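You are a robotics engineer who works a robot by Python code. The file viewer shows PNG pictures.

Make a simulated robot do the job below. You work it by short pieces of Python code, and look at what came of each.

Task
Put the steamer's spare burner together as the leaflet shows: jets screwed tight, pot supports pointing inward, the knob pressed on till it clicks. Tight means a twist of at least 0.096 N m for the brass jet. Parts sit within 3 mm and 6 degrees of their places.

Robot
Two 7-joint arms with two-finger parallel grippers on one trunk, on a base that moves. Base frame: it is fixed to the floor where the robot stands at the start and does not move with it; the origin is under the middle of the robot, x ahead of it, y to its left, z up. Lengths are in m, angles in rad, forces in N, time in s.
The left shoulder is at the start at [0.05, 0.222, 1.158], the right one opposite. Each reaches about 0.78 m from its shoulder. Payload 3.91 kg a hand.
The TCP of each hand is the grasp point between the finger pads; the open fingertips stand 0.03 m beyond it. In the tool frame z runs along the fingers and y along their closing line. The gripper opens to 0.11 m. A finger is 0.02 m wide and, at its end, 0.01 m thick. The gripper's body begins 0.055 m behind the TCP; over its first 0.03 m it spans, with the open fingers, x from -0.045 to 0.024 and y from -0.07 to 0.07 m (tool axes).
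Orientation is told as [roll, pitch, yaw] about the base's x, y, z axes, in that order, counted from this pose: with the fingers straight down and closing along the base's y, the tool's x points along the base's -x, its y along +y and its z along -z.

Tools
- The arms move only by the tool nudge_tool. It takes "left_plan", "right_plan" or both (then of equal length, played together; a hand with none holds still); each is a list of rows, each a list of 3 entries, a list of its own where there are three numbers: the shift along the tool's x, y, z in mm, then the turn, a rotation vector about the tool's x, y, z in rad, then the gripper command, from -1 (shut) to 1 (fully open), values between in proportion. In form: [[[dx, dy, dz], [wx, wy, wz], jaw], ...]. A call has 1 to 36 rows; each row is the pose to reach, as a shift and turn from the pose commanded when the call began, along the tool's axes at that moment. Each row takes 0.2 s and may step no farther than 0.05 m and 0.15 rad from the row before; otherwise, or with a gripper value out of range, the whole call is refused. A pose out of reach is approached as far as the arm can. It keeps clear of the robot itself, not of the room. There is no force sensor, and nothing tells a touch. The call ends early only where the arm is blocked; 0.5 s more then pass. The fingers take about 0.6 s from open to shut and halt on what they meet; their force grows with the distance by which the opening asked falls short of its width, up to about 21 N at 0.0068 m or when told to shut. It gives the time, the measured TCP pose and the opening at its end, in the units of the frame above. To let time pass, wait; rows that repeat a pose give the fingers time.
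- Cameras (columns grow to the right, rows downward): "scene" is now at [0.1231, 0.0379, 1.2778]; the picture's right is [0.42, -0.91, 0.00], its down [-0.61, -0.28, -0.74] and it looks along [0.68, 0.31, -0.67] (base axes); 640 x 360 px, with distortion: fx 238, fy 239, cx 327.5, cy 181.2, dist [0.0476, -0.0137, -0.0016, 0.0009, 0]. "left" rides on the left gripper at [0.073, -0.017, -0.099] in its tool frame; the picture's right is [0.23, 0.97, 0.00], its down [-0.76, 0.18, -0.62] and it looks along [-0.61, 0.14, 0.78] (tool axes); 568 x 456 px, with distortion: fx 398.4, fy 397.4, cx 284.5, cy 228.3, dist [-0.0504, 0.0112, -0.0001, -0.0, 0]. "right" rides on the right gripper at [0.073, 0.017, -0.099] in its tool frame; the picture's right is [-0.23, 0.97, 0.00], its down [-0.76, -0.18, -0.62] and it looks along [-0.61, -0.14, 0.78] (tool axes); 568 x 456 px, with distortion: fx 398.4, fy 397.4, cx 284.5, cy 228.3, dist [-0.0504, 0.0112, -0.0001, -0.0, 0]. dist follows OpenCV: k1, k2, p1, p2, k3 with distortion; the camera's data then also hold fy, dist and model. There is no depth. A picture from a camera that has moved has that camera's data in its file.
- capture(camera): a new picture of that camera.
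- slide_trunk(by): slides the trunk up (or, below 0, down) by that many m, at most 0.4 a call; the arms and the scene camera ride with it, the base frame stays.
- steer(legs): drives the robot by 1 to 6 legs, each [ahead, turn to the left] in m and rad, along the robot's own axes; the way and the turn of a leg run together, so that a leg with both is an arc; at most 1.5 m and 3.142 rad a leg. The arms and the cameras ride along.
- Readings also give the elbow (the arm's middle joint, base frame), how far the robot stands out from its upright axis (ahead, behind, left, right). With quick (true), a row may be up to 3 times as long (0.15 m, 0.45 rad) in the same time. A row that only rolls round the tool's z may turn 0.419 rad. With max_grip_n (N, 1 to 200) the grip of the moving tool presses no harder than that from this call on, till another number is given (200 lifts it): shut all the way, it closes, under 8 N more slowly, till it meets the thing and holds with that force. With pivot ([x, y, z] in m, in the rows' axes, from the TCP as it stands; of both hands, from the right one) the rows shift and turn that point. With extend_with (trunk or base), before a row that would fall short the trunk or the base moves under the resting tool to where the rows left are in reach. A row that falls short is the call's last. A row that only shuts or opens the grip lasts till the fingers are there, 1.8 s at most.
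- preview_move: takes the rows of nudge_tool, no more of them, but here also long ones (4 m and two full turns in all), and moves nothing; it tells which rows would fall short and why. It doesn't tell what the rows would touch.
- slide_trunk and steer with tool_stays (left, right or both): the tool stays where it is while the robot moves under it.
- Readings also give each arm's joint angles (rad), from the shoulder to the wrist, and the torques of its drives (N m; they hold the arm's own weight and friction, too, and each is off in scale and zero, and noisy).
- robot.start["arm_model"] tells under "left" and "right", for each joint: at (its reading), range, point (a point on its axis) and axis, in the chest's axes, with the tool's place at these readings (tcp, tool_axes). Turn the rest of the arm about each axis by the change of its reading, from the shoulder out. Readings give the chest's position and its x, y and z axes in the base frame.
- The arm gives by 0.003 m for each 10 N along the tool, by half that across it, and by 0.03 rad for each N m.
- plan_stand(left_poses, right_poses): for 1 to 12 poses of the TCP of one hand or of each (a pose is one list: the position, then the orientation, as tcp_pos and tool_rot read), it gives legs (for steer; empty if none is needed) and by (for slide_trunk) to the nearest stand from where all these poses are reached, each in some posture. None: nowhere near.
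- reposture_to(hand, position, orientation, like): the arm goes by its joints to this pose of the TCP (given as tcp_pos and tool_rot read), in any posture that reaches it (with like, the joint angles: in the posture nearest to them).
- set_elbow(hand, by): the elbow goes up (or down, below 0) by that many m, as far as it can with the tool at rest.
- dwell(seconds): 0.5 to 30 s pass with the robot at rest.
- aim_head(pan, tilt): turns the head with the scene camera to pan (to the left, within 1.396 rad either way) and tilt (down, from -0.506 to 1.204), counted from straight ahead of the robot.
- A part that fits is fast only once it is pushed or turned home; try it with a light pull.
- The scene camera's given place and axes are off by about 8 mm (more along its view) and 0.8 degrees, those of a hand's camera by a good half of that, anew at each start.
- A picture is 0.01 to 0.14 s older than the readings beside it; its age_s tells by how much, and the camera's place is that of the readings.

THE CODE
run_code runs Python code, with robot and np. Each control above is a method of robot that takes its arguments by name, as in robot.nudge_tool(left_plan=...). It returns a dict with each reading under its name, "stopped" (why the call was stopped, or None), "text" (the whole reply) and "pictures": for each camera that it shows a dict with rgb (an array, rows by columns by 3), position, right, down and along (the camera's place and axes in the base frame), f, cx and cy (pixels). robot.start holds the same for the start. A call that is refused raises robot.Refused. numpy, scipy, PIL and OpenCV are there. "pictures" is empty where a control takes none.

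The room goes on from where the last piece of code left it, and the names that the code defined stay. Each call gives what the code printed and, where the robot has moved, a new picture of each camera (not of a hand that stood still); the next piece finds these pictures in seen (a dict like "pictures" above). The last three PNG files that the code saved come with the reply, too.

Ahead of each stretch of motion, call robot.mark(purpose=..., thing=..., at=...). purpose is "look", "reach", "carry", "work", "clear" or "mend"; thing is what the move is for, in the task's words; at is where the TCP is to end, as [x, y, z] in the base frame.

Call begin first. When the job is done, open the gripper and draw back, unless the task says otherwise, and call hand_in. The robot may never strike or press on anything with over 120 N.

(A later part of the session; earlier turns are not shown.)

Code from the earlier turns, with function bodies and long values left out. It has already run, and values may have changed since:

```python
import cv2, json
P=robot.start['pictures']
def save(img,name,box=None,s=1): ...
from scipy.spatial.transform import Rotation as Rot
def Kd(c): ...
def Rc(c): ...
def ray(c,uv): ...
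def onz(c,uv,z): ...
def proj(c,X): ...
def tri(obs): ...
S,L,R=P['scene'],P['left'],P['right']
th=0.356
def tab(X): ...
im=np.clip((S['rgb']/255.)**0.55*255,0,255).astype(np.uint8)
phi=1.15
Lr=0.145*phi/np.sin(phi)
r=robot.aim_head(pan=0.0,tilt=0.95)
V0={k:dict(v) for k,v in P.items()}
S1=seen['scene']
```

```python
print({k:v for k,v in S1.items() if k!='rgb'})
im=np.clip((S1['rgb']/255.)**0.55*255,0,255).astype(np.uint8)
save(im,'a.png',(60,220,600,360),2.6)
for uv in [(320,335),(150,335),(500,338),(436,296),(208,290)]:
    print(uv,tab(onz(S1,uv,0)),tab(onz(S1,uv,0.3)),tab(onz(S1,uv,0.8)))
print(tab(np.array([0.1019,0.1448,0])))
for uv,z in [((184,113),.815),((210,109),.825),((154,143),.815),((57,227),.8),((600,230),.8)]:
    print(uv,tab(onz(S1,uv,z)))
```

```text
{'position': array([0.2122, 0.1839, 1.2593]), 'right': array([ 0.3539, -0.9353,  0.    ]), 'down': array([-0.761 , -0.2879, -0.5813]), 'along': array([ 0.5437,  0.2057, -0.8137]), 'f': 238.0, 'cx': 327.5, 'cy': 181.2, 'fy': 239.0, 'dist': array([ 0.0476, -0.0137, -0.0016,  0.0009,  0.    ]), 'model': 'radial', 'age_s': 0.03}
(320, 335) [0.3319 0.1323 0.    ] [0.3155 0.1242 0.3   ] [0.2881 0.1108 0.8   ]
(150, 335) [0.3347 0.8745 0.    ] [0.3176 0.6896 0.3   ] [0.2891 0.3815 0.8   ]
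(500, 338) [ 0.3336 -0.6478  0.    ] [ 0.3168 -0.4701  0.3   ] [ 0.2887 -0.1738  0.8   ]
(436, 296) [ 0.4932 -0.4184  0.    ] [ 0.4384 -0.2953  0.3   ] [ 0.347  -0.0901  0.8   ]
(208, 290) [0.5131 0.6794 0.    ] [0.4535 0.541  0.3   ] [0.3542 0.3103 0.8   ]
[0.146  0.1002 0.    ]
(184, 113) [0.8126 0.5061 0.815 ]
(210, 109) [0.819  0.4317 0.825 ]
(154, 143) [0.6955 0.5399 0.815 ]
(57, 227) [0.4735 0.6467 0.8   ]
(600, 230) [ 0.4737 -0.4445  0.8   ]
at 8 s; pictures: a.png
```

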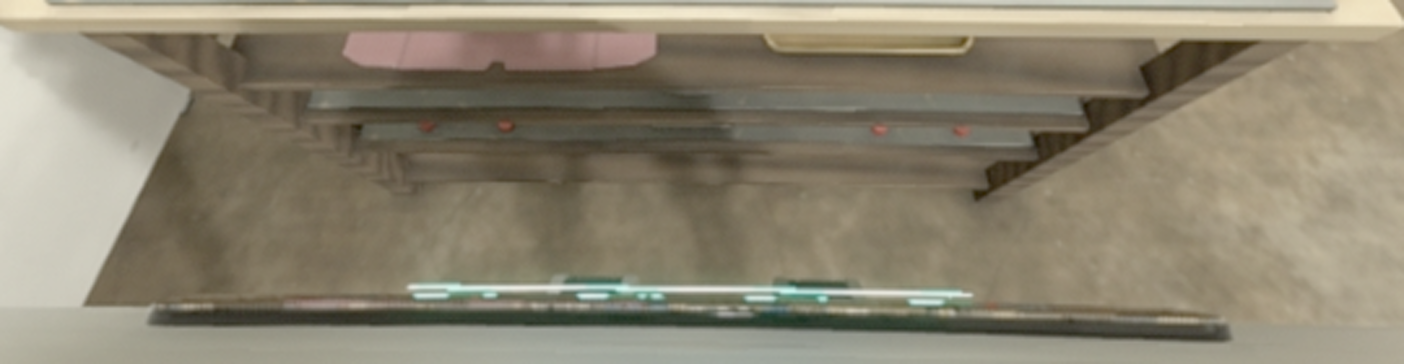

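```python
robot.mark(purpose="reach",thing="burner parts on the table",at=[0.54,0.26,1.10])
r=robot.steer(legs=[[0.115,0]])
print(r['text'])
```

```text
time: 12.2
left_tcp_pos: [0.3263, 0.4501, 1.0886]
left_tool_rot: [0.0, 0.0, 0.364]
left_gripper_width: 0.1101
left_joint angles: [-0.302, 2.231, 0.712, 2.396, -0.911, 1.319, -2.066]
left_joint torques: [5.77, 4.89, 4.27, -3.27, -0.07, -0.03, 0.07]
left_elbow: [0.1057, 0.6227, 1.3377]
right_tcp_pos: [0.4786, 0.2383, 1.1041]
right_tool_rot: [0.001, 0.0, 0.36]
right_gripper_width: 0.1103
right_joint angles: [1.792, 0.412, -1.335, 1.934, -1.26, 1.792, -1.557]
right_joint torques: [12.51, 0.87, 4.66, -1.38, 0.16, -0.14, 0.03]
right_elbow: [0.5646, -0.0296, 1.226]
trunk travel left (down, up): [-0.4, 0.082]
robot x, y, heading: [0.1485, 0.1568, 0.362]
stands out: [0.393, 0.293, 0.519, 0.384]
chest position: [0.1481, 0.1587, 1.1584]
chest axes: [[0.9352, 0.3542, 0.0], [-0.3542, 0.9352, 0.0], [0.0, 0.0, 1.0]]
head pan, tilt: [0.002, 0.951]
stopped in leg 1: the robot was blocked (the scanner: something stands in the base's way); the commanded pose is now the measured one
at 12 s; pictures: scene, right, left
```

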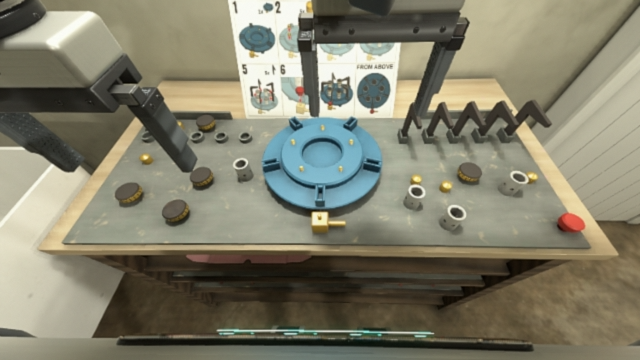

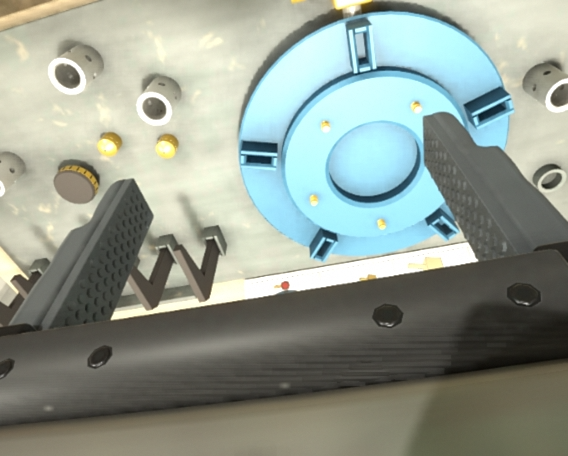

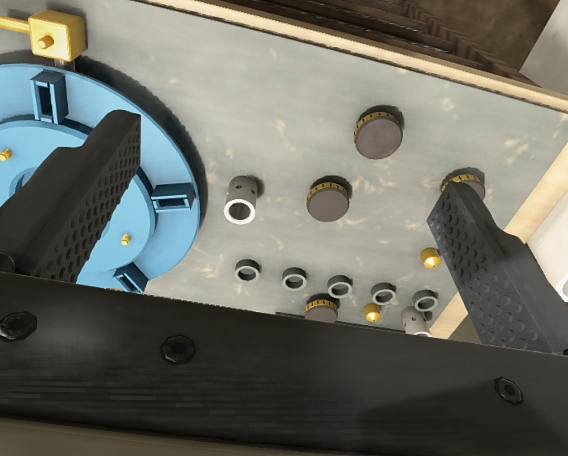

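```python
V2={k:dict(v) for k,v in seen.items()}
R0=np.diag([-1.,1,-1])
RT=Rot.from_euler('z',th).as_matrix()      # table axes -> base axes
def B(p): return RT@np.array(p,float)
def rpy2R(rpy): return Rot.from_euler('xyz',rpy).as_matrix()@R0
def R2rpy(Rm): return Rot.from_matrix(Rm@R0).as_euler('xyz')
def TR(yaw=0,pitch=0,roll=0):
    # tool orientation: yaw in table axes; pitch>0 points the fingers ahead (away from the camera side)
    return RT@Rot.from_euler('z',yaw).as_matrix()@Rot.from_euler('y',-pitch).as_matrix()@Rot.from_euler('x',roll).as_matrix()@R0
def meas(rr,h): return np.array(rr[h+'_tcp_pos'],float),rpy2R(rr[h+'_tool_rot'])
last=r
cmd={h:meas(r,h) for h in('left','right')}
jaw={'left':1.0,'right':1.0}
def row(h,p,Rm,j):
    p0,Q=cmd[h]
    return [list(map(float,Q.T@(p-p0)*1000)),list(map(float,Rot.from_matrix(Q.T@Rm).as_rotvec())),float(j)]
def prev(h,poses):
    rows=[row(h,B(p),Rm,0) for p,Rm in poses]
    return robot.preview_move(**{h+'_plan':rows})['text']
print(prev('left',[((0.70,0.54,0.95),TR()),((0.70,0.54,0.835),TR())]))
print(prev('left',[((0.765,0.12,0.95),TR()),((0.765,0.12,0.875),TR())]))
print(prev('left',[((0.81,0.506,0.95),TR(0,.3)),((0.81,0.506,0.835),TR(0,.3))]))
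print(prev('right',[((0.75,-0.358,0.97),TR()),((0.75,-0.358,0.90),TR())]))
print(prev('right',[((0.76,0.17,0.97),TR()),((0.76,0.17,0.90),TR())]))
for i in range(4):
    c=robot.capture(camera='right'); print(c['right_joint torques'],c['right_tcp_pos'],c['time'])
S2=V2['scene']
save(S2['rgb'],'a.png',(220,0,410,125),7)
print(tab(tri([(V0['scene'],(370,50)),(S2,(400,0))])[0]), tab(onz(S2,(393,118),.8)))
```

```text
left hand would fall short: row 1, 2 (row 1: joint 1, 7 at its end (1 is at the shoulder); short by 0.007 m and 0.0 rad; another posture of the arm reaches the last pose; with extend_with the robot looks for a place from which the rows are in reach)
left hand would fall short: row 1, 2 (row 1: joint 1, 2 at its end (1 is at the shoulder); short by 0.195 m and 0.0 rad; another posture of the arm reaches the last pose; with extend_with the robot looks for a place from which the rows are in reach)
left hand would fall short: row 1, 2 (row 1: joint 1, 7 at its end (1 is at the shoulder); short by 0.029 m and 0.017 rad; another posture of the arm reaches the last pose; with extend_with the robot looks for a place from which the rows are in reach)
right hand would fall short: row 1, 2 (row 1: joint 7 at its end (1 is at the shoulder); short by 0.036 m and 0.0 rad; another posture of the arm reaches the last pose; with extend_with the robot looks for a place from which the rows are in reach)
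right hand would fall short: row 1, 2 (row 1: joint 2 at its end (1 is at the shoulder); short by 0.007 m and 0.0 rad; no clear posture reaches the last pose from here; it does with the base 0.1 m ahead and 0.0 to the left; it does with the tool turned by [0.471, -0.209, 0.0] rad about the base axes; with extend_with the robot looks for a place from which the rows are in reach)
Traceback (most recent call last):
  File "code10", line 27, in <module>
    c=robot.capture(camera='right'); print(c['right_joint torques'],c['right_tcp_pos'],c['time'])
                                           ~^^^^^^^^^^^^^^^^^^^^^^^
KeyError: 'right_joint torques'
at 12 s; pictures: scene
```

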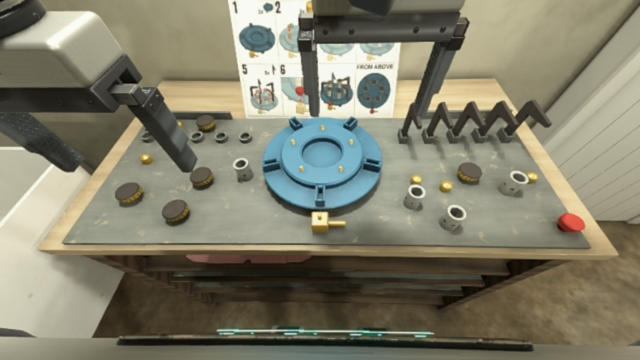

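```python
print(c.keys(), c['text'])
from scipy.optimize import least_squares
AM=robot.start['arm_model']
def rodr(a,t):
    K=np.array([[0,-a[2],a[1]],[a[2],0,-a[0]],[-a[1],a[0],0]]); return np.eye(3)+np.sin(t)*K+(1-np.cos(t))*K@K
def fk(h,q,all_=False):
    m=AM[h]; Rr=np.eye(3); t=np.zeros(3); pts=[];ax=[]
    for i in range(7):
        a=np.array(m['axis'][i]);a=a/np.linalg.norm(a);p=np.array(m['point'][i])
        pts.append(Rr@p+t);ax.append(Rr@a)
        Ri=rodr(a,q[i]-m['at'][i]); t=t+Rr@(p-Ri@p); Rr=Rr@Ri
    p=Rr@np.array(m['tcp'])+t; Q=Rr@np.array(m['tool_axes']).T
    return (p,Q,pts,ax) if all_ else (p,Q)
def chest(rr): return np.array(rr['chest position']),np.array(rr['chest axes']).T
def ik(h,p,Q,q0,ch,w=1e-3):
    cp,cR=ch; pc=cR.T@(p-cp); Qc=cR.T@Q; rg=np.array(AM[h]['range'])
    def f(q):
        a,b=fk(h,q); return np.r_[a-pc,0.3*Rot.from_matrix(b.T@Qc).as_rotvec(),w*(q-q0)]
    s=least_squares(f,np.clip(q0,rg[:,0]+1e-3,rg[:,1]-1e-3),bounds=(rg[:,0],rg[:,1]))
    return s.x,np.linalg.norm(s.fun[:6])
cp,cR=chest(last)
for h in('left','right'):
    p,Q=fk(h,last[h+'_joint angles']); print(cR@p+cp,last[h+'_tcp_pos'],R2rpy(cR@Q))
def survey(h,p,Q,dz):
    ch=(cp+[0,0,dz],cR); out=[]
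    rng=np.random.default_rng(0); rg=np.array(AM[h]['range'])
    for i in range(25):
        q,e=ik(h,B(p),Q,rng.uniform(rg[:,0],rg[:,1]),ch,1e-5)
        if e<1e-3:
            el=tab(cR@fk(h,q,True)[2][3]+ch[0]); out.append((q,el))
    out.sort(key=lambda x:x[1][2])
    print(h,p,dz)
    for q,el in out[::2]: print('  ',np.round(q,2),np.round(el,2))
survey('left',(0.73,0.19,0.87),TR(),-0.08)
survey('right',(0.65,0.08,0.87),TR(),-0.08)
```

```text
dict_keys(['stopped', 'text', 'taken', 'pictures']) taken
[0.3265 0.4494 1.0883] [0.3263, 0.4501, 1.0886] [-0.0002 -0.0003  0.3622]
[0.4804 0.238  1.1043] [0.4786, 0.2383, 1.1041] [ 0.0021 -0.001   0.3587]
left (0.73, 0.19, 0.87) -0.08
   [ 1.08  0.12 -0.71  1.21  0.76 -2.01  0.67] [0.51 0.34 0.95]
   [ 1.19  0.22 -0.96  1.21  1.01 -1.89  0.77] [0.52 0.37 0.98]
   [ 1.51  0.33 -1.54  1.21 -1.63  1.57 -2.27] [0.53 0.4  1.06]
   [ 1.55  0.33 -1.6   1.21 -1.58  1.53 -2.27] [0.53 0.4  1.07]
right (0.65, 0.08, 0.87) -0.08
   [ 1.08  0.14 -0.96  1.51  0.99 -2.01  1.09] [ 0.51 -0.15  0.95]
   [ 1.08  0.14 -0.96  1.51  0.99 -2.01  1.09] [ 0.51 -0.15  0.95]
   [ 1.25  0.23 -1.2   1.51  1.22 -1.84  1.18] [ 0.53 -0.17  0.99]
   [ 1.51  0.28 -1.55  1.51 -1.63  1.57 -1.9 ] [ 0.54 -0.19  1.06]
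   [ 1.85  0.21 -2.01  1.51  1.88 -1.23  1.19] [ 0.53 -0.17  1.15]
at 12 s; pictures: none, as the robot has not moved
```

```python
from scipy.spatial.transform import Slerp
VIEWS=[]
def snap(*cams,tag=''):
    out=[]
    for cn in cams:
        c=dict(robot.capture(camera=cn)['pictures'][cn]); c['cam']=cn; c['tag']=tag
        if cn!='scene':
            c['tcp'],c['Q']=meas(last,cn); c['width']=last[cn+'_gripper_width']
        c['id']=len(VIEWS); VIEWS.append(c); out.append(c)
    return out[0] if len(out)==1 else out
def plan_rows(h,wps,v=0.04,w=0.13,blend=0.03,ease=True):
    # wps: (position in table axes, tool axes, jaw); corners are rounded, speed eases in and out
    Ps=[cmd[h][0]]+[B(a[0]) for a in wps]; Qs=[cmd[h][1]]+[a[1] for a in wps]; Js=[jaw[h]]+[a[2] for a in wps]
    n=len(Ps)-1; sl=Slerp(np.arange(n+1),Rot.from_matrix(np.array(Qs)))
    Ps=np.array(Ps); ts=np.linspace(0,n,200*n+1)
    lin=lambda t:np.stack([np.interp(t,np.arange(n+1),Ps[:,k]) for k in range(3)],-1)
    X=lin(ts); Ls=np.linalg.norm(np.diff(Ps,axis=0),axis=1)
    for i in range(1,n):
        if min(Ls[i-1],Ls[i])<1e-4: continue
        b=min(blend,0.5*Ls[i-1],0.5*Ls[i]); t0=i-b/Ls[i-1]; t1=i+b/Ls[i]
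        m=(ts>=t0)&(ts<=t1); s=np.where(ts[m]<i,0.5*(ts[m]-t0)/(i-t0),0.5+0.5*(ts[m]-i)/(t1-i))[:,None]
        X[m]=(1-s)**2*lin(t0)+2*s*(1-s)*Ps[i]+s**2*lin(t1)
    RR=sl(ts); da=(RR[:-1].inv()*RR[1:]).magnitude(); dp=np.linalg.norm(np.diff(X,axis=0),axis=1)
    vv=np.array(v if np.ndim(v) else [v]*n)[np.minimum(ts[:-1].astype(int),n-1)]
    cost=np.r_[0,np.cumsum(np.maximum(np.maximum(dp/vv,da/w),1e-7))]; T=cost[-1]
    if ease and T>1.5:
        k=max(int(np.ceil(T-1.0)),1); st=np.r_[0.5,np.ones(k),0.5]
    else: st=np.ones(max(int(np.ceil(T-1e-6)),1))
    cs=np.cumsum(st)/st.sum()*T; tt=np.interp(cs,cost,ts); tt[-1]=n
    return [(np.array([np.interp(t,ts,X[:,k]) for k in range(3)]),sl(t).as_matrix(),float(np.interp(t,np.arange(n+1),Js))) for t in tt]
def report(h):
    p,Q=meas(last,h); pc,Qc=cmd[h]
    print(h,'t',last['time'],'tcp',tab(p),'err mm',np.round(tab(p-pc)*1000,1),'rot err',np.round(RT.T@Rot.from_matrix(Q@Qc.T).as_rotvec(),3),'w',last[h+'_gripper_width'],
          '\n   q',last[h+'_joint angles'],'tq',last[h+'_joint torques'],'chest z',last['chest position'][2],'stopped',last['stopped'])
def play(plans,check=True,**kw):
    global last
    N=max(len(p) for p in plans.values())
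    plans={h:list(p)+[p[-1]]*(N-len(p)) for h,p in plans.items()}
    for i0 in range(0,N,36):
        args={h+'_plan':[row(h,*a) for a in p[i0:i0+36]] for h,p in plans.items()}
        if check:
            t=robot.preview_move(**args)['text']
            if 'fall short' in t: raise RuntimeError(t)
        last=robot.nudge_tool(**args,**kw)
        for h,p in plans.items():
            a=p[i0:i0+36][-1]; cmd[h]=(a[0],a[1]); jaw[h]=a[2]
        if last['stopped']:
            print(last['text'])
            for h in plans: cmd[h]=meas(last,h)
            break
    for h in plans: report(h)
def go(h,wps,check=True,kw={},**k): play({h:plan_rows(h,wps,**k)},check,**kw)
def J(width): return width/0.11*2-1
ch=(cp+[0,0,-0.09],cR)
qL=np.array([1.5,0.5,-1.55,1.2,-1.6,1.57,-1.9]); qR=np.array([1.5,0.5,-1.55,1.2,-1.6,1.57,-1.6])
for h,q0,p,Q in [('left',qL,(0.70,0.54,0.96),TR()),('left',qL,(0.70,0.54,0.83),TR()),('left',qL,(0.765,0.12,0.87),TR()),('left',qL,(0.765,0.12,0.95),TR()),('left',qL,(0.81,0.506,0.83),TR(0,.25)),('left',qL,(0.82,0.58,0.84),TR(0.3,.35)),
   ('right',qR,(0.64,-0.10,0.83),TR()),('right',qR,(0.63,0.164,0.87),TR()),('right',qR,(0.713,0.049,0.87),TR()),('right',qR,(0.75,-0.358,0.90),TR()),('right',qR,(0.75,-0.358,0.95),TR()),('right',qR,(0.77,0.179,0.95),TR(.628,.3)),('right',qR,(0.53,-0.366,0.84),TR()),('right',qR,(0.52,0.12,0.87),TR())]:
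    q,e=ik(h,B(p),Q,q0,ch); print(h,p,np.round(q,2),round(e,4))
```

```text
left (0.7, 0.54, 0.96) [ 1.7   1.   -1.49  1.14 -1.59  1.77 -3.  ] 0.0
left (0.7, 0.54, 0.83) [ 1.45  1.02 -1.55  1.17 -1.6   1.47 -2.99] 0.0
left (0.765, 0.12, 0.87) [ 1.55 -0.   -1.55  0.75 -1.6   1.57 -2.39] 0.0
left (0.765, 0.12, 0.95) [ 1.68 -0.02 -1.5   0.7  -1.55  1.7  -2.42] 0.0
left (0.81, 0.506, 0.83) [ 1.5   0.76 -1.66  0.88 -1.57  1.18 -3.  ] 0.009
left (0.82, 0.58, 0.84) [ 1.46  0.73 -1.53  0.61 -1.66  1.14 -2.95] 0.0
right (0.64, -0.1, 0.83) [ 1.46  0.82 -1.59  1.79 -1.66  1.49 -2.16] 0.0
right (0.63, 0.164, 0.87) [ 1.54  0.03 -1.55  1.36 -1.61  1.58 -1.81] 0.0
right (0.713, 0.049, 0.87) [ 1.54  0.26 -1.55  1.25 -1.6   1.57 -2.15] 0.0
right (0.75, -0.358, 0.9) [ 1.64  0.91 -1.62  1.   -1.57  1.57 -3.  ] 0.0254
right (0.75, -0.358, 0.95) [ 1.73  0.9  -1.6   0.99 -1.57  1.68 -3.  ] 0.028
right (0.77, 0.179, 0.95) [ 1.67 -0.11 -1.49  0.81 -1.64  1.4  -2.84] 0.0
right (0.53, -0.366, 0.84) [ 1.46  1.63 -1.59  1.89 -1.61  1.44 -2.87] 0.0
right (0.52, 0.12, 0.87) [ 1.52  0.22 -1.55  1.92 -1.61  1.59 -1.43] 0.0
at 12 s; pictures: none, as the robot has not moved
```

```python
ch0=chest(last)
pL=(0.69,0.535,1.05); QL=TR(0.6)
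q1,e=ik('left',B(pL),QL,qL,ch0); print(q1,e)
q0=np.array(last['left_joint angles'])
for s in np.linspace(0,1,9):
    p,Q=fk('left',q0+(q1-q0)*s); print(tab(cR@p+cp),np.round(RT.T@cR@Q[:,2],2))
snap('left','right','scene',tag='stand')
robot.mark(purpose="reach",thing="brass jet",at=list(B(pL)))
last=robot.reposture_to(hand='left',position=list(B(pL)),orientation=list(R2rpy(QL)),like=list(q1))
cmd['left']=(B(pL),QL); report('left')
snap('left',tag='L above jet')
robot.mark(purpose="reach",thing="brass jet",at=list(B((0.63,-0.10,1.06))))
go('right',[((0.63,-0.10,1.06),TR(0),J(0.06))])
snap('right','scene',tag='R above jet');
```

```text
[ 1.6922  1.0337 -1.4762  1.2191 -1.5809  1.7788 -2.3603] 2.7406466055281975e-06
[0.4627 0.3074 1.0883] [ 0. -0. -1.]
[0.5078 0.371  1.1178] [ 0.13 -0.07 -0.99]
[0.5329 0.4384 1.1288] [ 0.22 -0.13 -0.97]
[0.5498 0.494  1.1163] [ 0.26 -0.2  -0.95]
[0.5693 0.5279 1.0871] [ 0.25 -0.26 -0.93]
[0.596  0.5392 1.0544] [ 0.2  -0.3  -0.93]
[0.6281 0.5358 1.0312] [ 0.13 -0.28 -0.95]
[0.661  0.5305 1.0271] [ 0.05 -0.18 -0.98]
[0.69  0.535 1.05 ] [-0.  0. -1.]
left t 16.4 tcp [0.6895 0.5355 1.05  ] err mm [-0.5  0.5  0. ] rot err [-0.001  0.002 -0.002] w 0.1101 
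   q [1.644, 1.028, -1.408, 1.216, -1.613, 1.796, -2.363] tq [12.59, -0.52, 6.25, 0.65, -0.11, -0.06, 0.11] chest z 1.1614 stopped None
right t 18.1 tcp [ 0.6315 -0.1011  1.0576] err mm [ 1.5 -1.1 -2.4] rot err [-0.001 -0.004 -0.   ] w 0.0597 
   q [1.691, 0.822, -1.433, 1.794, -1.442, 1.77, -2.143] tq [13.85, 0.14, 5.02, -0.03, 0.07, -0.09, 0.01] chest z 1.1595 stopped None
at 18 s; pictures: scene, right, left
```

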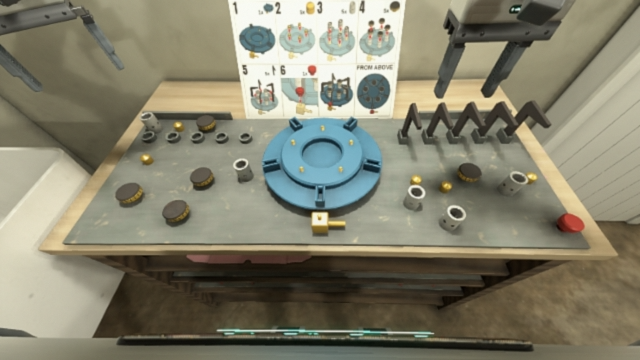

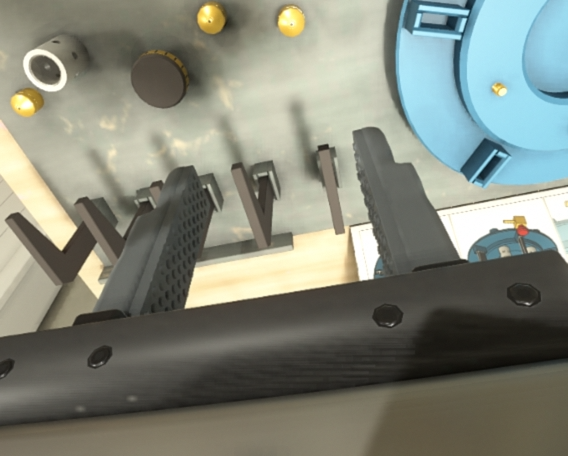

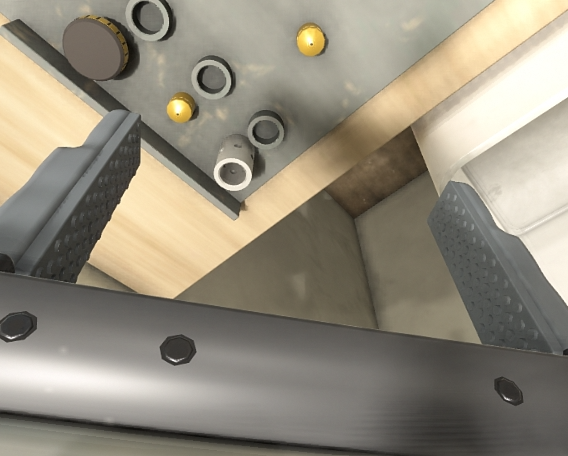

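```python
def avg(cn,n=6):
    return np.mean([robot.capture(camera=cn)['pictures'][cn]['rgb'].astype(float) for i in range(n)],0).astype(np.uint8)
im=avg('scene')
save(im,'a.png',(220,0,410,125),7)
save(VIEWS[3]['rgb'],'b.png',(40,0,360,230),4)
save(VIEWS[4]['rgb'],'c.png',(0,0,568,300),2.5)
print([ (v['id'],v['cam'],v['tag']) for v in VIEWS])
```

```text
[(0, 'left', 'stand'), (1, 'right', 'stand'), (2, 'scene', 'stand'), (3, 'left', 'L above jet'), (4, 'right', 'R above jet'), (5, 'scene', 'R above jet')]
at 18 s; pictures: a.png, b.png, c.png
```

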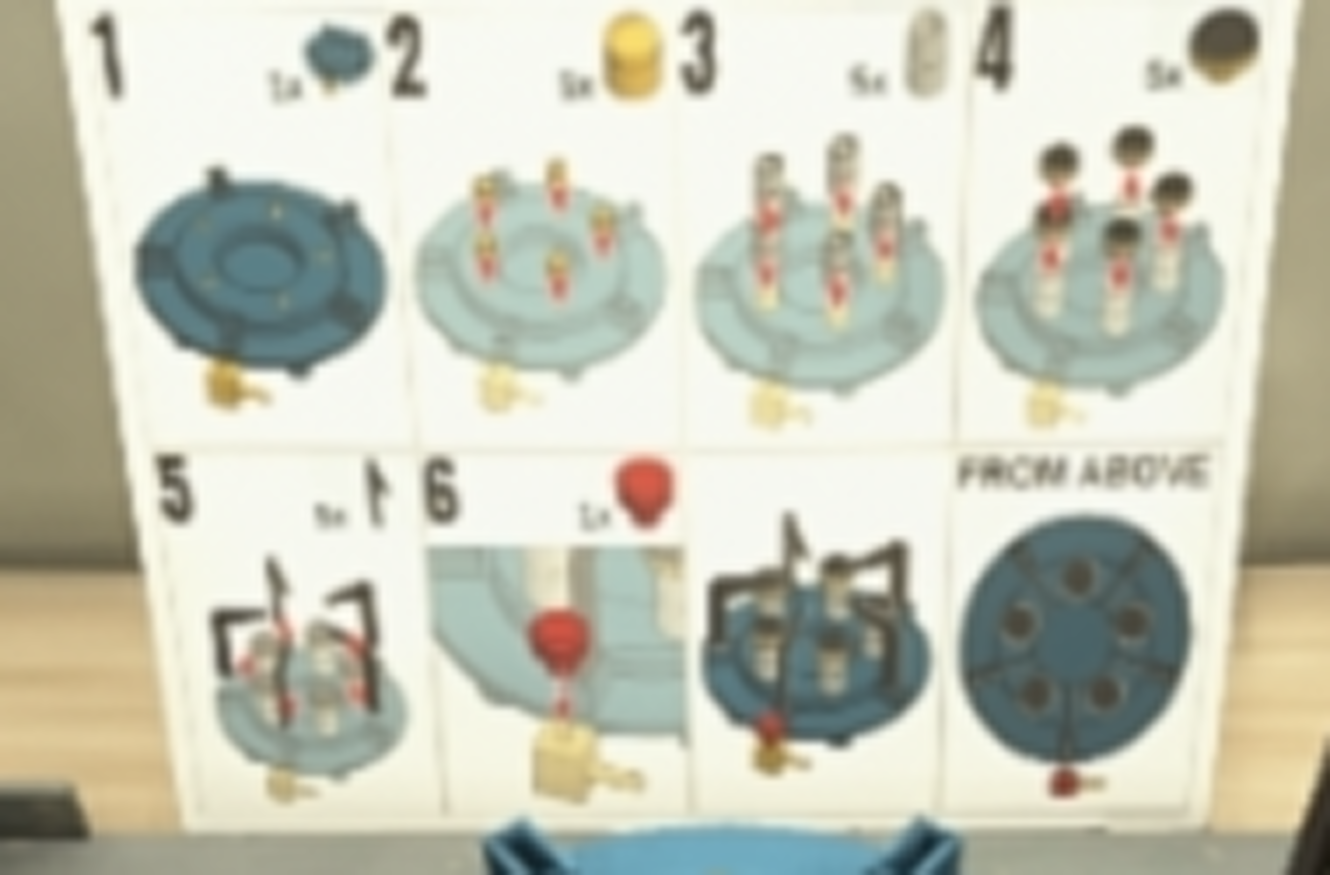

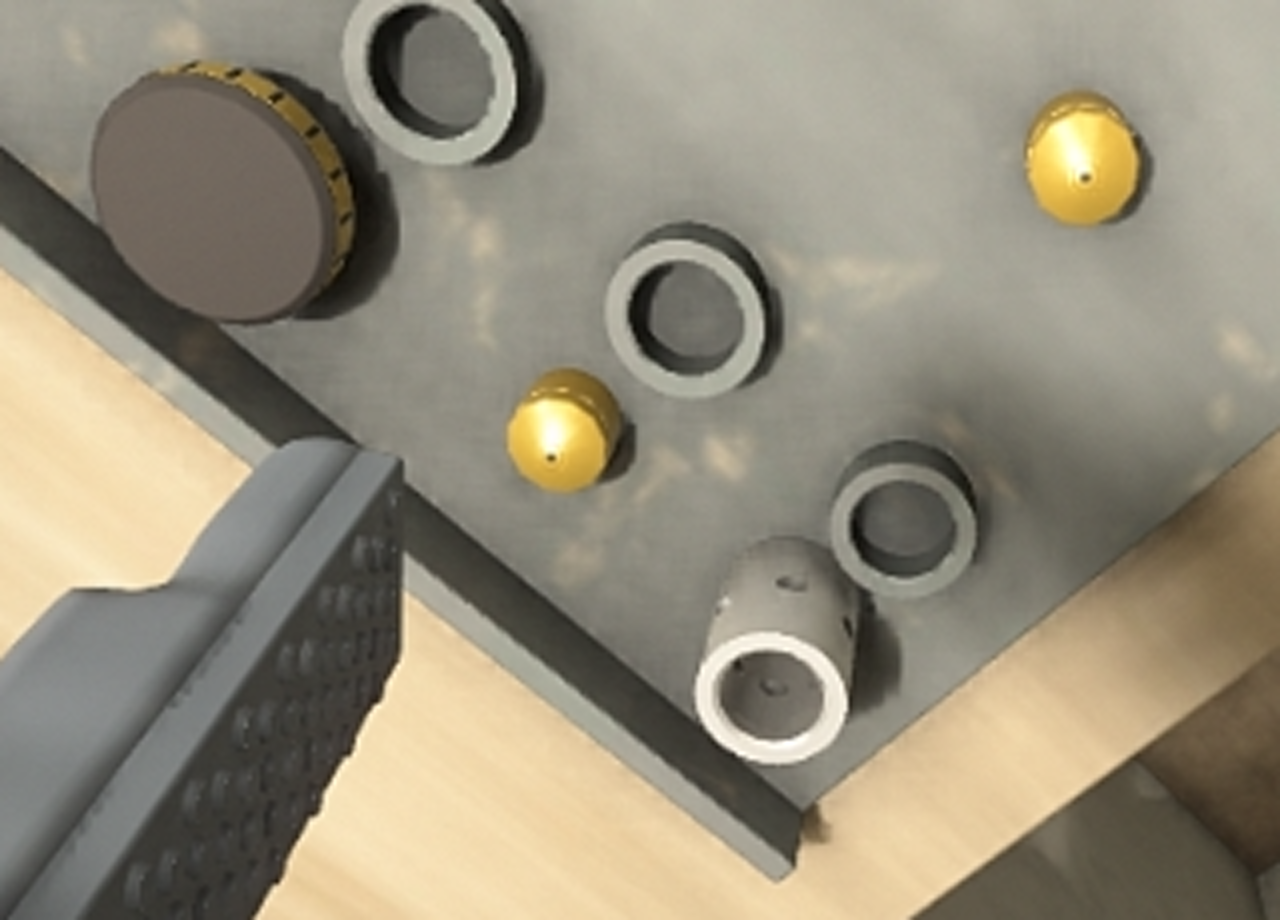

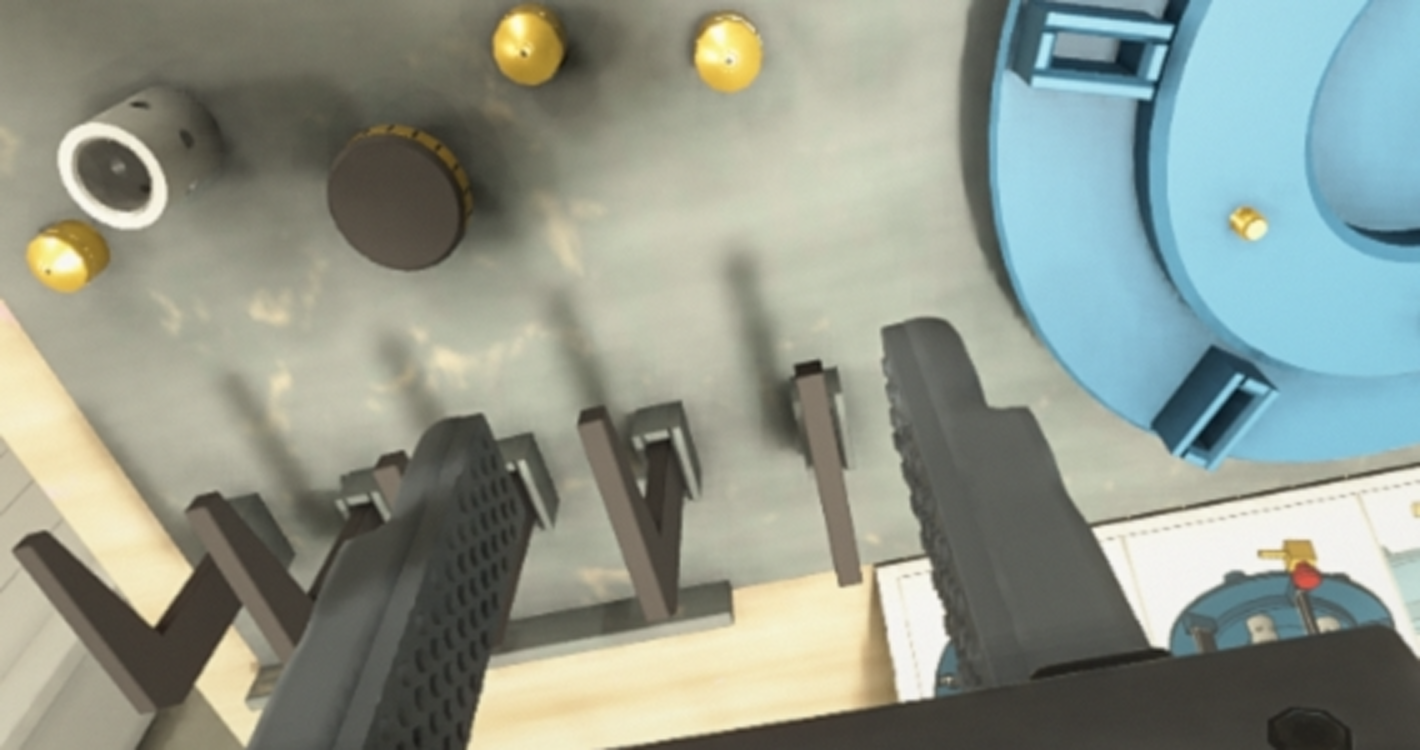

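```python
robot.mark(purpose="reach",thing="brass jet",at=list(B((0.63,-0.10,0.97))))
z0=last['chest position'][2]
last=robot.slide_trunk(by=-0.09); print(last['text'])
for h in cmd: cmd[h]=meas(last,h)
snap('left','right','scene',tag='trunk low');
```

```text
time: 19.8
left_tcp_pos: [0.4599, 0.7426, 0.9606]
left_tool_rot: [-0.001, 0.0, 0.954]
left_gripper_width: 0.1101
left_joint angles: [1.669, 1.03, -1.442, 1.216, -1.595, 1.787, -2.361]
left_joint torques: [11.86, -0.09, 6.16, 0.66, -0.02, -0.13, 0.09]
left_elbow: [0.1854, 0.6717, 1.0894]
right_tcp_pos: [0.6255, 0.1254, 0.9697]
right_tool_rot: [-0.001, -0.004, 0.351]
right_gripper_width: 0.0597
right_joint angles: [1.71, 0.822, -1.454, 1.794, -1.433, 1.759, -2.142]
right_joint torques: [12.52, 0.45, 4.96, -0.35, 0.06, -0.21, 0.02]
right_elbow: [0.5442, -0.1465, 1.1014]
trunk travel left (down, up): [-0.31, 0.172]
robot x, y, heading: [0.1485, 0.1568, 0.362]
stands out: [0.55, 0.293, 0.528, 0.491]
chest position: [0.1476, 0.1602, 1.0706]
chest axes: [[0.9352, 0.3542, 0.0001], [-0.3542, 0.9352, 0.0], [-0.0001, 0.0, 1.0]]
head pan, tilt: [0.002, 0.951]
at 20 s; pictures: scene, right, left
```

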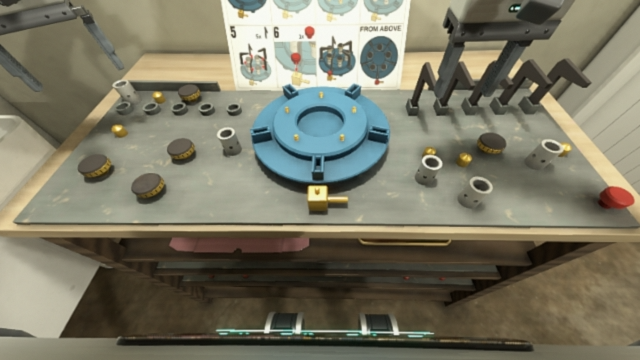

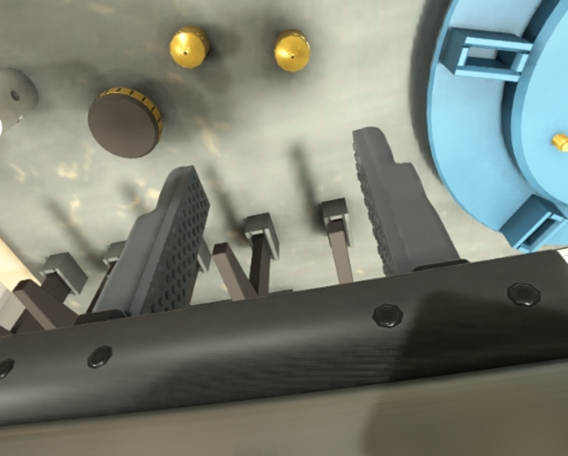

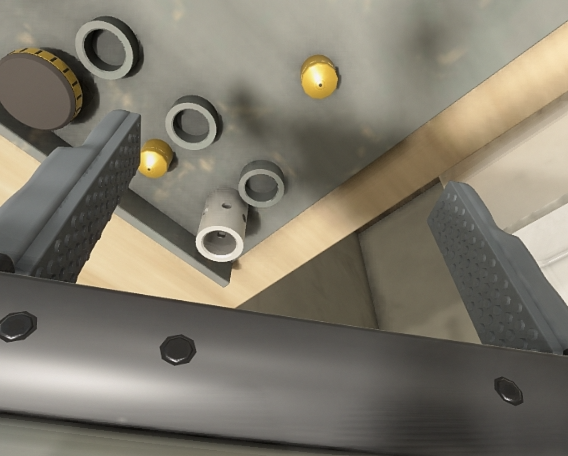

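```python
for v in VIEWS:
    if v['cam']!='scene': print(v['id'],v['cam'],v['Q'].T@(v['position']-v['tcp']),(v['Q'].T@Rc(v)).T.ravel())
def grid(img,box,s,marks=(),gamma=1.0,step=10):
    x0,y0,x1,y1=box
    im=img[y0:y1,x0:x1]
    if gamma!=1: im=np.clip((im/255.)**gamma*255,0,255).astype(np.uint8)
    im=cv2.resize(im,None,fx=s,fy=s,interpolation=cv2.INTER_CUBIC)
    f=lambda x,y:(int(round((x-x0+0.5)*s-0.5)),int(round((y-y0+0.5)*s-0.5)))
    for x in range((x0//step+1)*step,x1,step):
        cv2.line(im,(f(x,0)[0],0),(f(x,0)[0],8),(255,0,0),1); cv2.putText(im,str(x),(f(x,0)[0]-12,20),0,0.38,(255,0,0),1)
    for y in range((y0//step+1)*step,y1,step):
        cv2.line(im,(0,f(0,y)[1]),(8,f(0,y)[1]),(255,0,0),1); cv2.putText(im,str(y),(10,f(0,y)[1]+4),0,0.38,(255,0,0),1)
    for m in marks:
        col=(0,255,0) if len(m)<3 else m[2]
        if np.isfinite(m[0]) and abs(m[0])<1e4 and abs(m[1])<1e4: cv2.circle(im,f(m[0],m[1]),2,col,-1)
    return im
def fingerpts(v,w=None):
    w=v['width'] if w is None else w
    return np.array([v['tcp']+v['Q']@np.array([x,s*w/2,z]) for s in(-1,1) for x in(-.01,.01) for z in(.03,.02,.01,0)])
ims=[]
for vid,boxes in((6,[(80,95,160,215),(410,165,490,285)]),(1,[(90,165,170,285),(405,100,485,220)]),(7,[(145,150,225,270),(335,115,415,235)])):
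    v=VIEWS[vid]
    ims.append(np.hstack([grid(v['rgb'],b,8,proj(v,fingerpts(v)),0.7) for b in boxes]))
for n,i in zip('abc',ims): save(i,n+'.png')
```

```text
0 left [ 0.0728 -0.016  -0.097 ] [ 0.2247  0.9744  0.0016 -0.7618  0.1768 -0.6231 -0.6075  0.1387  0.7822]
1 right [ 0.0718  0.0177 -0.0979] [-0.2267  0.974   0.0012 -0.7637 -0.177  -0.6209 -0.6045 -0.1417  0.784 ]
3 left [ 0.0707 -0.017  -0.0996] [ 0.2264  0.974   0.0006 -0.761   0.1773 -0.6241 -0.608   0.1409  0.7813]
4 right [ 0.0736  0.0182 -0.0994] [-0.2292  0.9733  0.     -0.7617 -0.1793 -0.6226 -0.606  -0.1428  0.7825]
6 left [ 0.0712 -0.0175 -0.0988] [ 0.2276  0.9738  0.0012 -0.7613  0.1787 -0.6233 -0.6072  0.141   0.782 ]
7 right [ 0.0719  0.0173 -0.0975] [-0.2269  0.9739  0.0014 -0.7614 -0.1765 -0.6239 -0.6073 -0.1426  0.7816]
at 20 s; pictures: a.png, b.png, c.png
```

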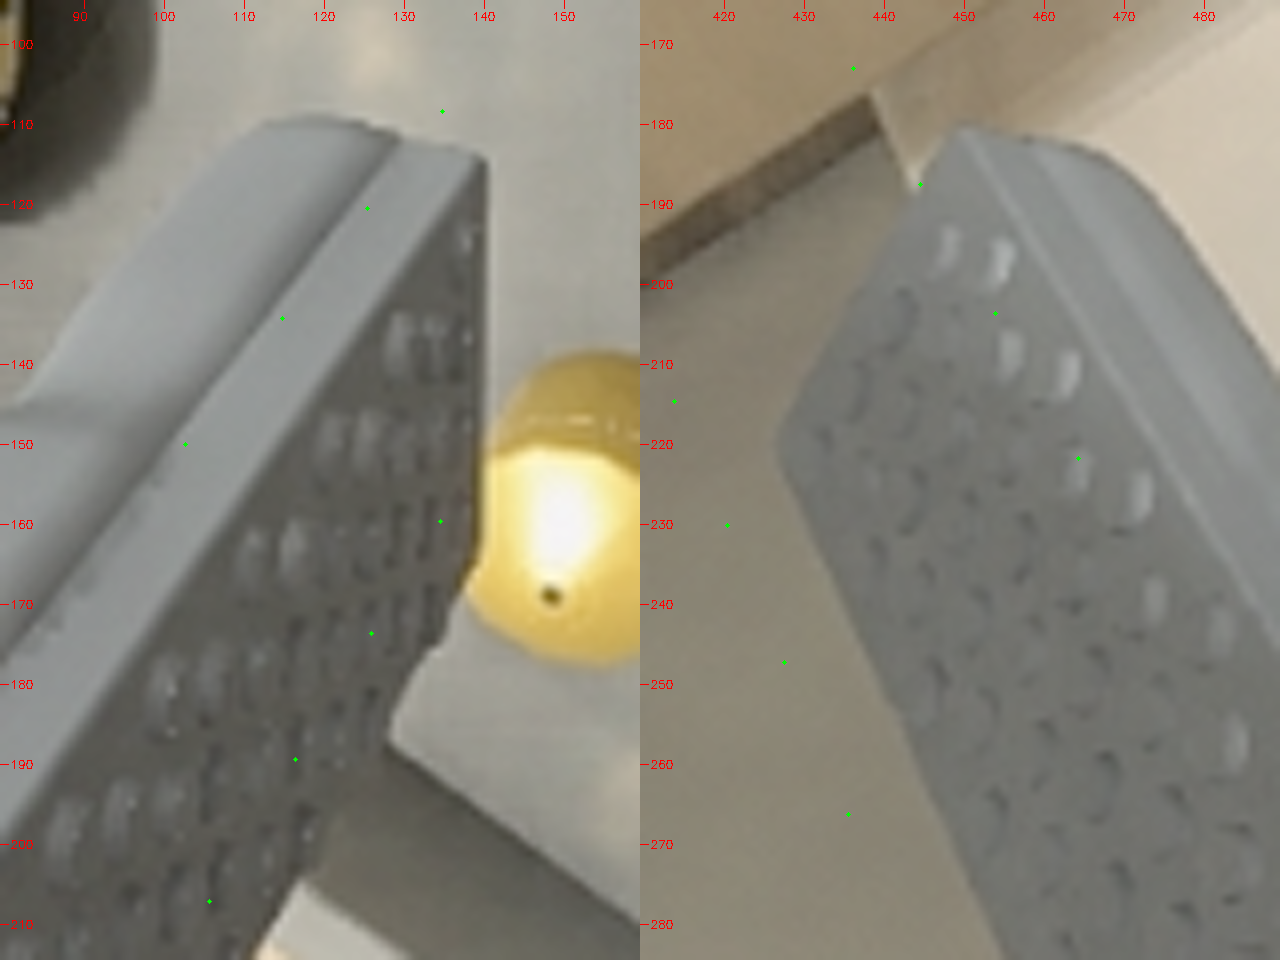

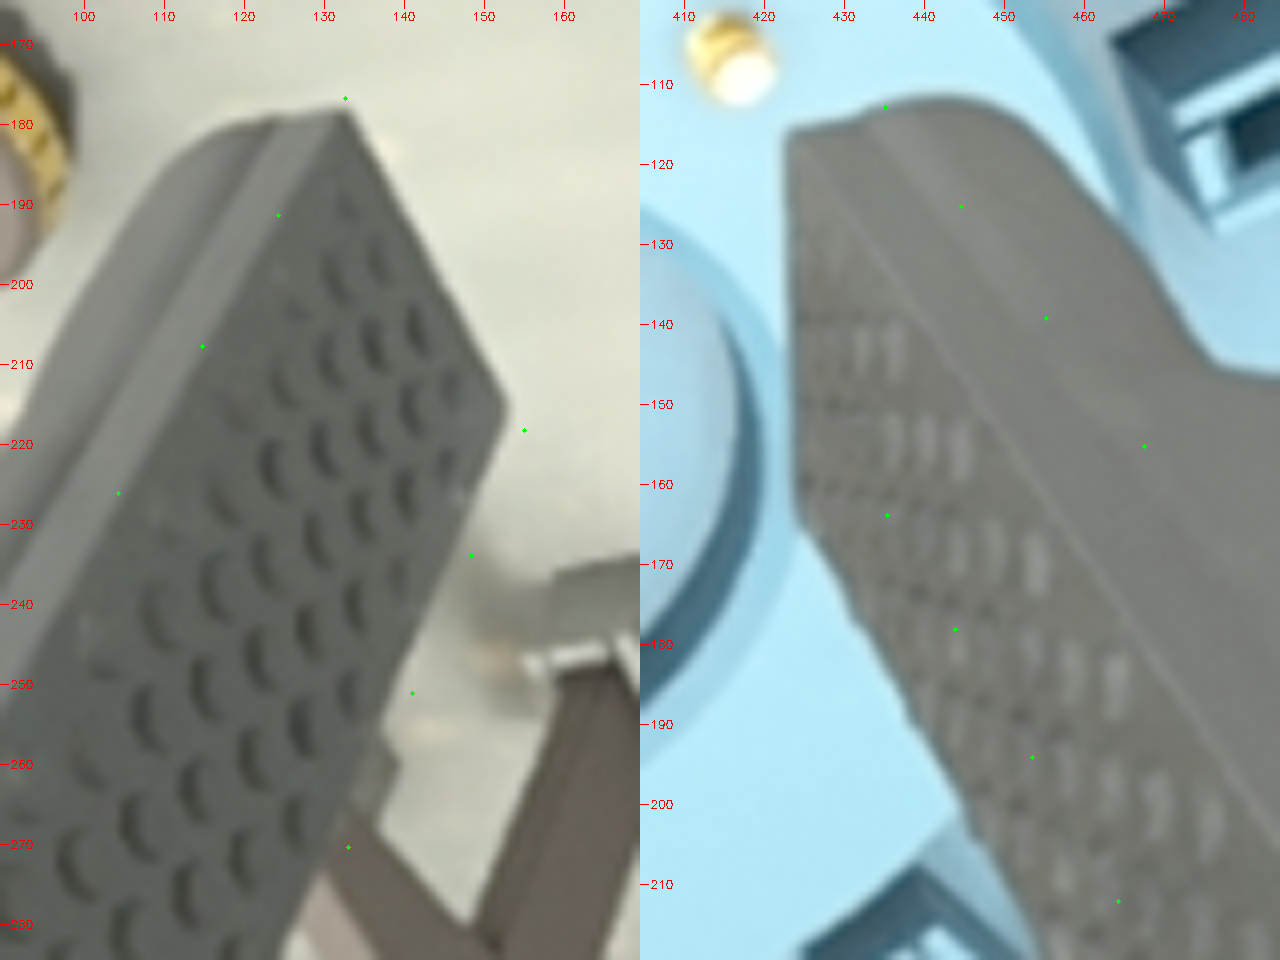

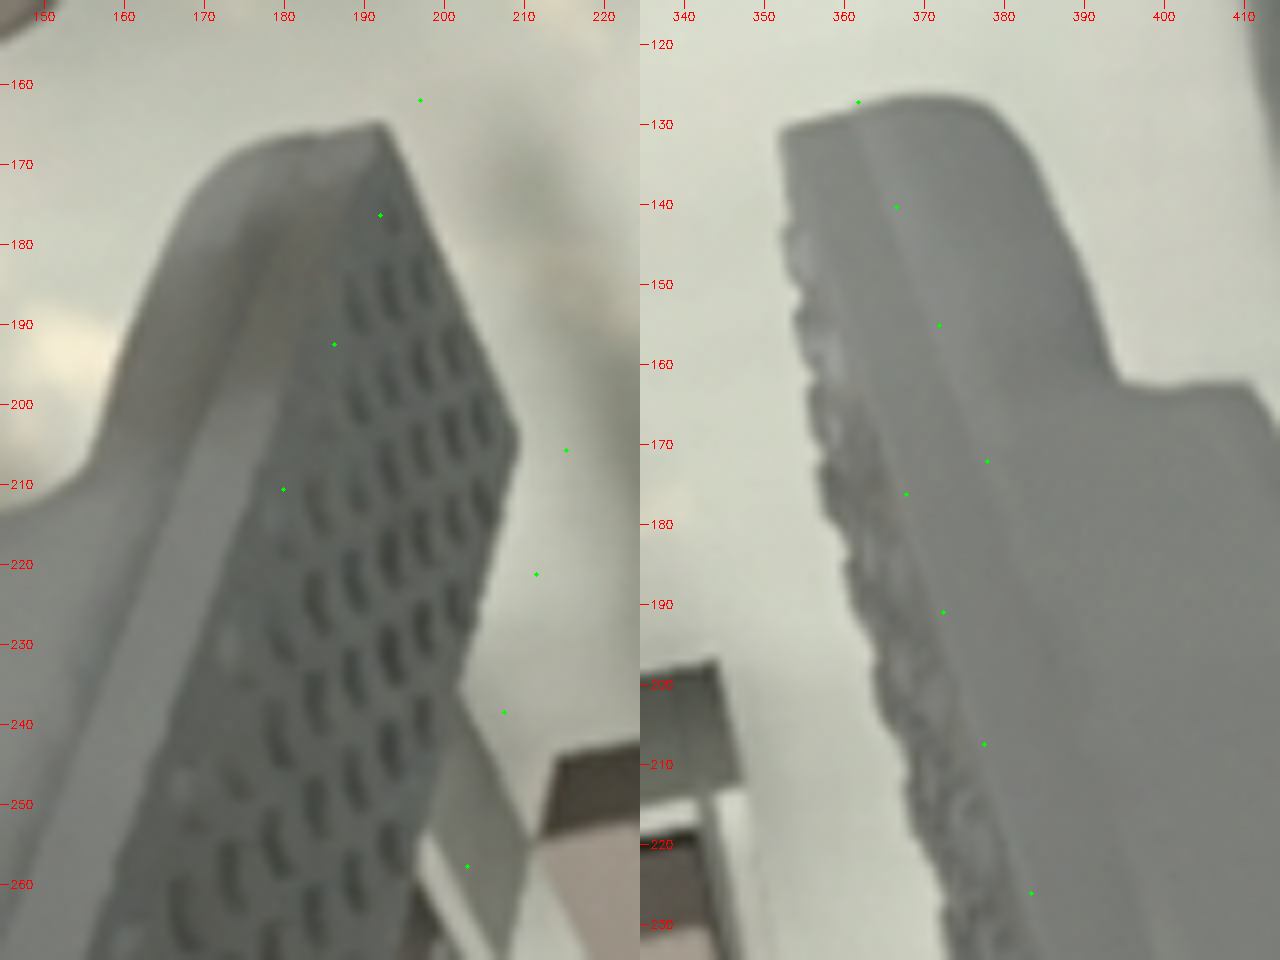

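```python
src='''
import numpy as np, cv2
from scipy.spatial.transform import Rotation as Rot
from scipy.ndimage import map_coordinates, gaussian_filter
import scipy.sparse as sp, scipy.sparse.linalg as spl
def rv(w):
    t=np.sqrt(w@w)
    if t<1e-12: return np.eye(3)
    a=w/t; K=np.array([[0,-a[2],a[1]],[a[2],0,-a[0]],[-a[1],a[0],0]]); return np.eye(3)+np.sin(t)*K+(1-np.cos(t))*K@K
class BA:
    def __init__(s): s.x={}; s.mu={}; s.sg={}; s.blocks={}
    def par(s,n,val,sig):
        s.x[n]=np.atleast_1d(np.array(val,float)).copy(); s.mu[n]=s.x[n].copy(); s.sg[n]=np.ones(len(s.x[n]))*sig
    def add(s,key,deps,fn,rob=1.5): s.blocks[key]=(list(deps),fn,rob)
    def solve(s,free=None,it=8,verbose=False):
        names=list(s.x) if free is None else list(free); off={}; n=0
        for k in names: off[k]=n; n+=len(s.x[k])
        bl=[b for b in s.blocks.values() if any(d in off for d in b[0])]
        for _ in range(it):
            H=np.zeros((n,n)); g=np.zeros(n); c=0
            for k in names:
                i=off[k]+np.arange(len(s.x[k])); H[i,i]+=1/s.sg[k]**2; g[i]+=(s.x[k]-s.mu[k])/s.sg[k]**2
            for deps,fn,rob in bl:
                r=fn(s.x); cols=[];idx=[]
                for d in deps:
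                    if d not in off: continue
                    for j in range(len(s.x[d])):
                        o=s.x[d][j]; s.x[d][j]=o+1e-6; cols.append((fn(s.x)-r)/1e-6); s.x[d][j]=o; idx.append(off[d]+j)
                Jm=np.array(cols).T; w=1/(1+(r/rob)**2) if np.ndim(rob)==0 else 1/(1+(r/rob)**2)
                H[np.ix_(idx,idx)]+=Jm.T@(Jm*w[:,None]); g[idx]+=Jm.T@(w*r); c+=np.sum(w*r*r)
            dx=-np.linalg.solve(H,g)
            for k in names: s.x[k]=s.x[k]+dx[off[k]:off[k]+len(s.x[k])]
            if verbose: print(round(c,1),np.abs(dx).max())
            if np.abs(dx).max()<5e-6: break
        C=np.linalg.inv(H); s.C=C; s.off=off
        s.sd={k:np.sqrt(np.diag(C))[off[k]:off[k]+len(s.x[k])] for k in names}
'''
open('balib.py','w').write(src); exec(src)
ba=BA()
MN={'left':(np.array([0.0727,-0.017,-0.099]),None),'right':(np.array([0.0727,0.017,-0.099]),None)}
for h in MN:
    Rs=[v['Q'].T@Rc(v) for v in VIEWS if v['cam']==h]
    MN[h]=(MN[h][0],Rot.from_matrix(np.array(Rs)).mean().as_matrix())
    ba.par('m_'+h,np.zeros(6),np.array([.004]*3+[.007]*3))
ba.par('m_scene',np.zeros(6),np.array([.008]*3+[.014]*3))
def reg(v):
    # pose of the tool (or of the scene camera) in table axes, from the mean of both readings
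    if 'T0' in v: return v
    h=v['cam']; Rcam=Rot.from_matrix(Rc(v)).as_matrix()
    if h=='scene': p,Q=v['position'],Rcam; sg=[.0008]*3+[.0015]*3
    else:
        Q=Rot.from_matrix(np.array([v['Q'],Rcam@MN[h][1].T])).mean().as_matrix()
        p=0.5*(v['tcp']+v['position']-Q@MN[h][0]); sg=[.0006]*3+[.0012]*3
    v['T0']=(RT.T@p,RT.T@Q); v['k']='v%d'%v['id']; ba.par(v['k'],np.zeros(6),np.array(sg)); v['K'],v['D']=Kd(v)
    return v
def toolpose(v,x=None):
    x=x or ba.x; d=x[v['k']]; return v['T0'][0]+d[:3],rv(d[3:])@v['T0'][1]
def mount(h,x=None):
    x=x or ba.x; m=x['m_'+h]
    if h=='scene': return m[:3],rv(m[3:])
    return MN[h][0]+m[:3],MN[h][1]@rv(m[3:])
def campose(v,x=None):
    p,Q=toolpose(v,x); a,b=mount(v['cam'],x); return p+Q@a,Q@b
def dist_(v,n):
    k1,k2,p1,p2,_=v['D']; x,y=n[:,0],n[:,1]; r2=x*x+y*y; f=1+k1*r2+k2*r2*r2
    return np.stack([v['K'][0,0]*(x*f+2*p1*x*y+p2*(r2+2*x*x))+v['K'][0,2],v['K'][1,1]*(y*f+p1*(r2+2*y*y)+2*p2*x*y)+v['K'][1,2]],1)
def pj(v,X,x=None):
    o,Rr=campose(v,x); Xc=(np.atleast_2d(X)-o)@Rr; return dist_(v,Xc[:,:2]/np.maximum(Xc[:,2:],1e-3))
def pjt(v,Xt,x=None):
    a,b=mount(v['cam'],x); Xc=(np.atleast_2d(Xt)-a)@b; return dist_(v,Xc[:,:2]/Xc[:,2:])
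def rays(v,uv):
    n=cv2.undistortPointsIter(np.array(uv,float).reshape(-1,1,2),v['K'],v['D'],None,None,(3,50,1e-9))[:,0]
    return np.c_[n,np.ones(len(n))]
def bp(v,uv,z):
    o,Rr=campose(v); d=rays(v,uv)@Rr.T; X=o+d*((z-o[2])/d[:,2])[:,None]; return X[0] if np.ndim(uv)==1 else X
for v in VIEWS: reg(v)
ba.par('fing',[0.0098,0.0,0.03],np.array([.0005,.0005,.0003]))
def fobs(vid,pts):
    v=VIEWS[vid]
    def fn(x):
        a,d,z=x['fing']; X=np.array([[sx*a,sy*(v['width']/2+d),z] for sx,sy,_ in pts])
        return ((pjt(v,X,x)-np.array([p[2] for p in pts]))/0.6).ravel()
    ba.add(('fing',vid),['fing','m_'+v['cam']],fn,3)
fobs(6,[(1,-1,(140.3,114.0)),(-1,-1,(139.8,163.5)),(1,1,(450,179.5)),(-1,1,(426.5,219.5))])
fobs(1,[(1,-1,(132.7,177.7)),(-1,-1,(153.2,215.3)),(1,1,(422.7,115.8)),(-1,1,(423.8,163.5))])
fobs(7,[(1,-1,(192.5,164.5)),(-1,-1,(209.7,204)),(1,1,(352,130.8))])
ba.solve(verbose=True)
for k in('fing','m_left','m_right'): print(k,ba.x[k],ba.sd[k])
for k,b in ba.blocks.items(): print(k,b[1](ba.x)*0.6)
save(grid(VIEWS[7]['rgb'],(160,15,320,85),8),'a.png')
save(np.hstack([grid(VIEWS[6]['rgb'],(290,45,350,105),10),grid(VIEWS[3]['rgb'],(280,10,340,70),10)]),'b.png')
save(grid(VIEWS[1]['rgb'],(230,0,530,270),4,step=20),'c.png')
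```

```text
138.6 0.0038434294284024717
21.2 0.001366160575467132
4.3 0.000544257080364914
4.0 2.090895507526484e-05
4.0 1.1690626995326838e-06
fing [0.0096 0.0005 0.03  ] [0.0001 0.0003 0.0003]
m_left [-0.002  -0.0035  0.004  -0.0013 -0.0021 -0.0006] [0.0009 0.001  0.0009 0.0065 0.0063 0.0023]
m_right [ 0.0022  0.004  -0.0047 -0.0008  0.0002 -0.0013] [0.001  0.0009 0.001  0.0064 0.0055 0.0022]
('fing', 6) [ 0.0399 -0.1767  0.0095  0.1511 -0.4013 -0.0995  0.326   0.1386]
('fing', 1) [-0.2029 -0.3003 -0.1038  0.2302  0.1626  0.4357  0.0931 -0.5979]
('fing', 7) [ 0.3138 -0.173   0.0961  0.3631 -0.3377  0.0232]
at 20 s; pictures: a.png, b.png, c.png
```

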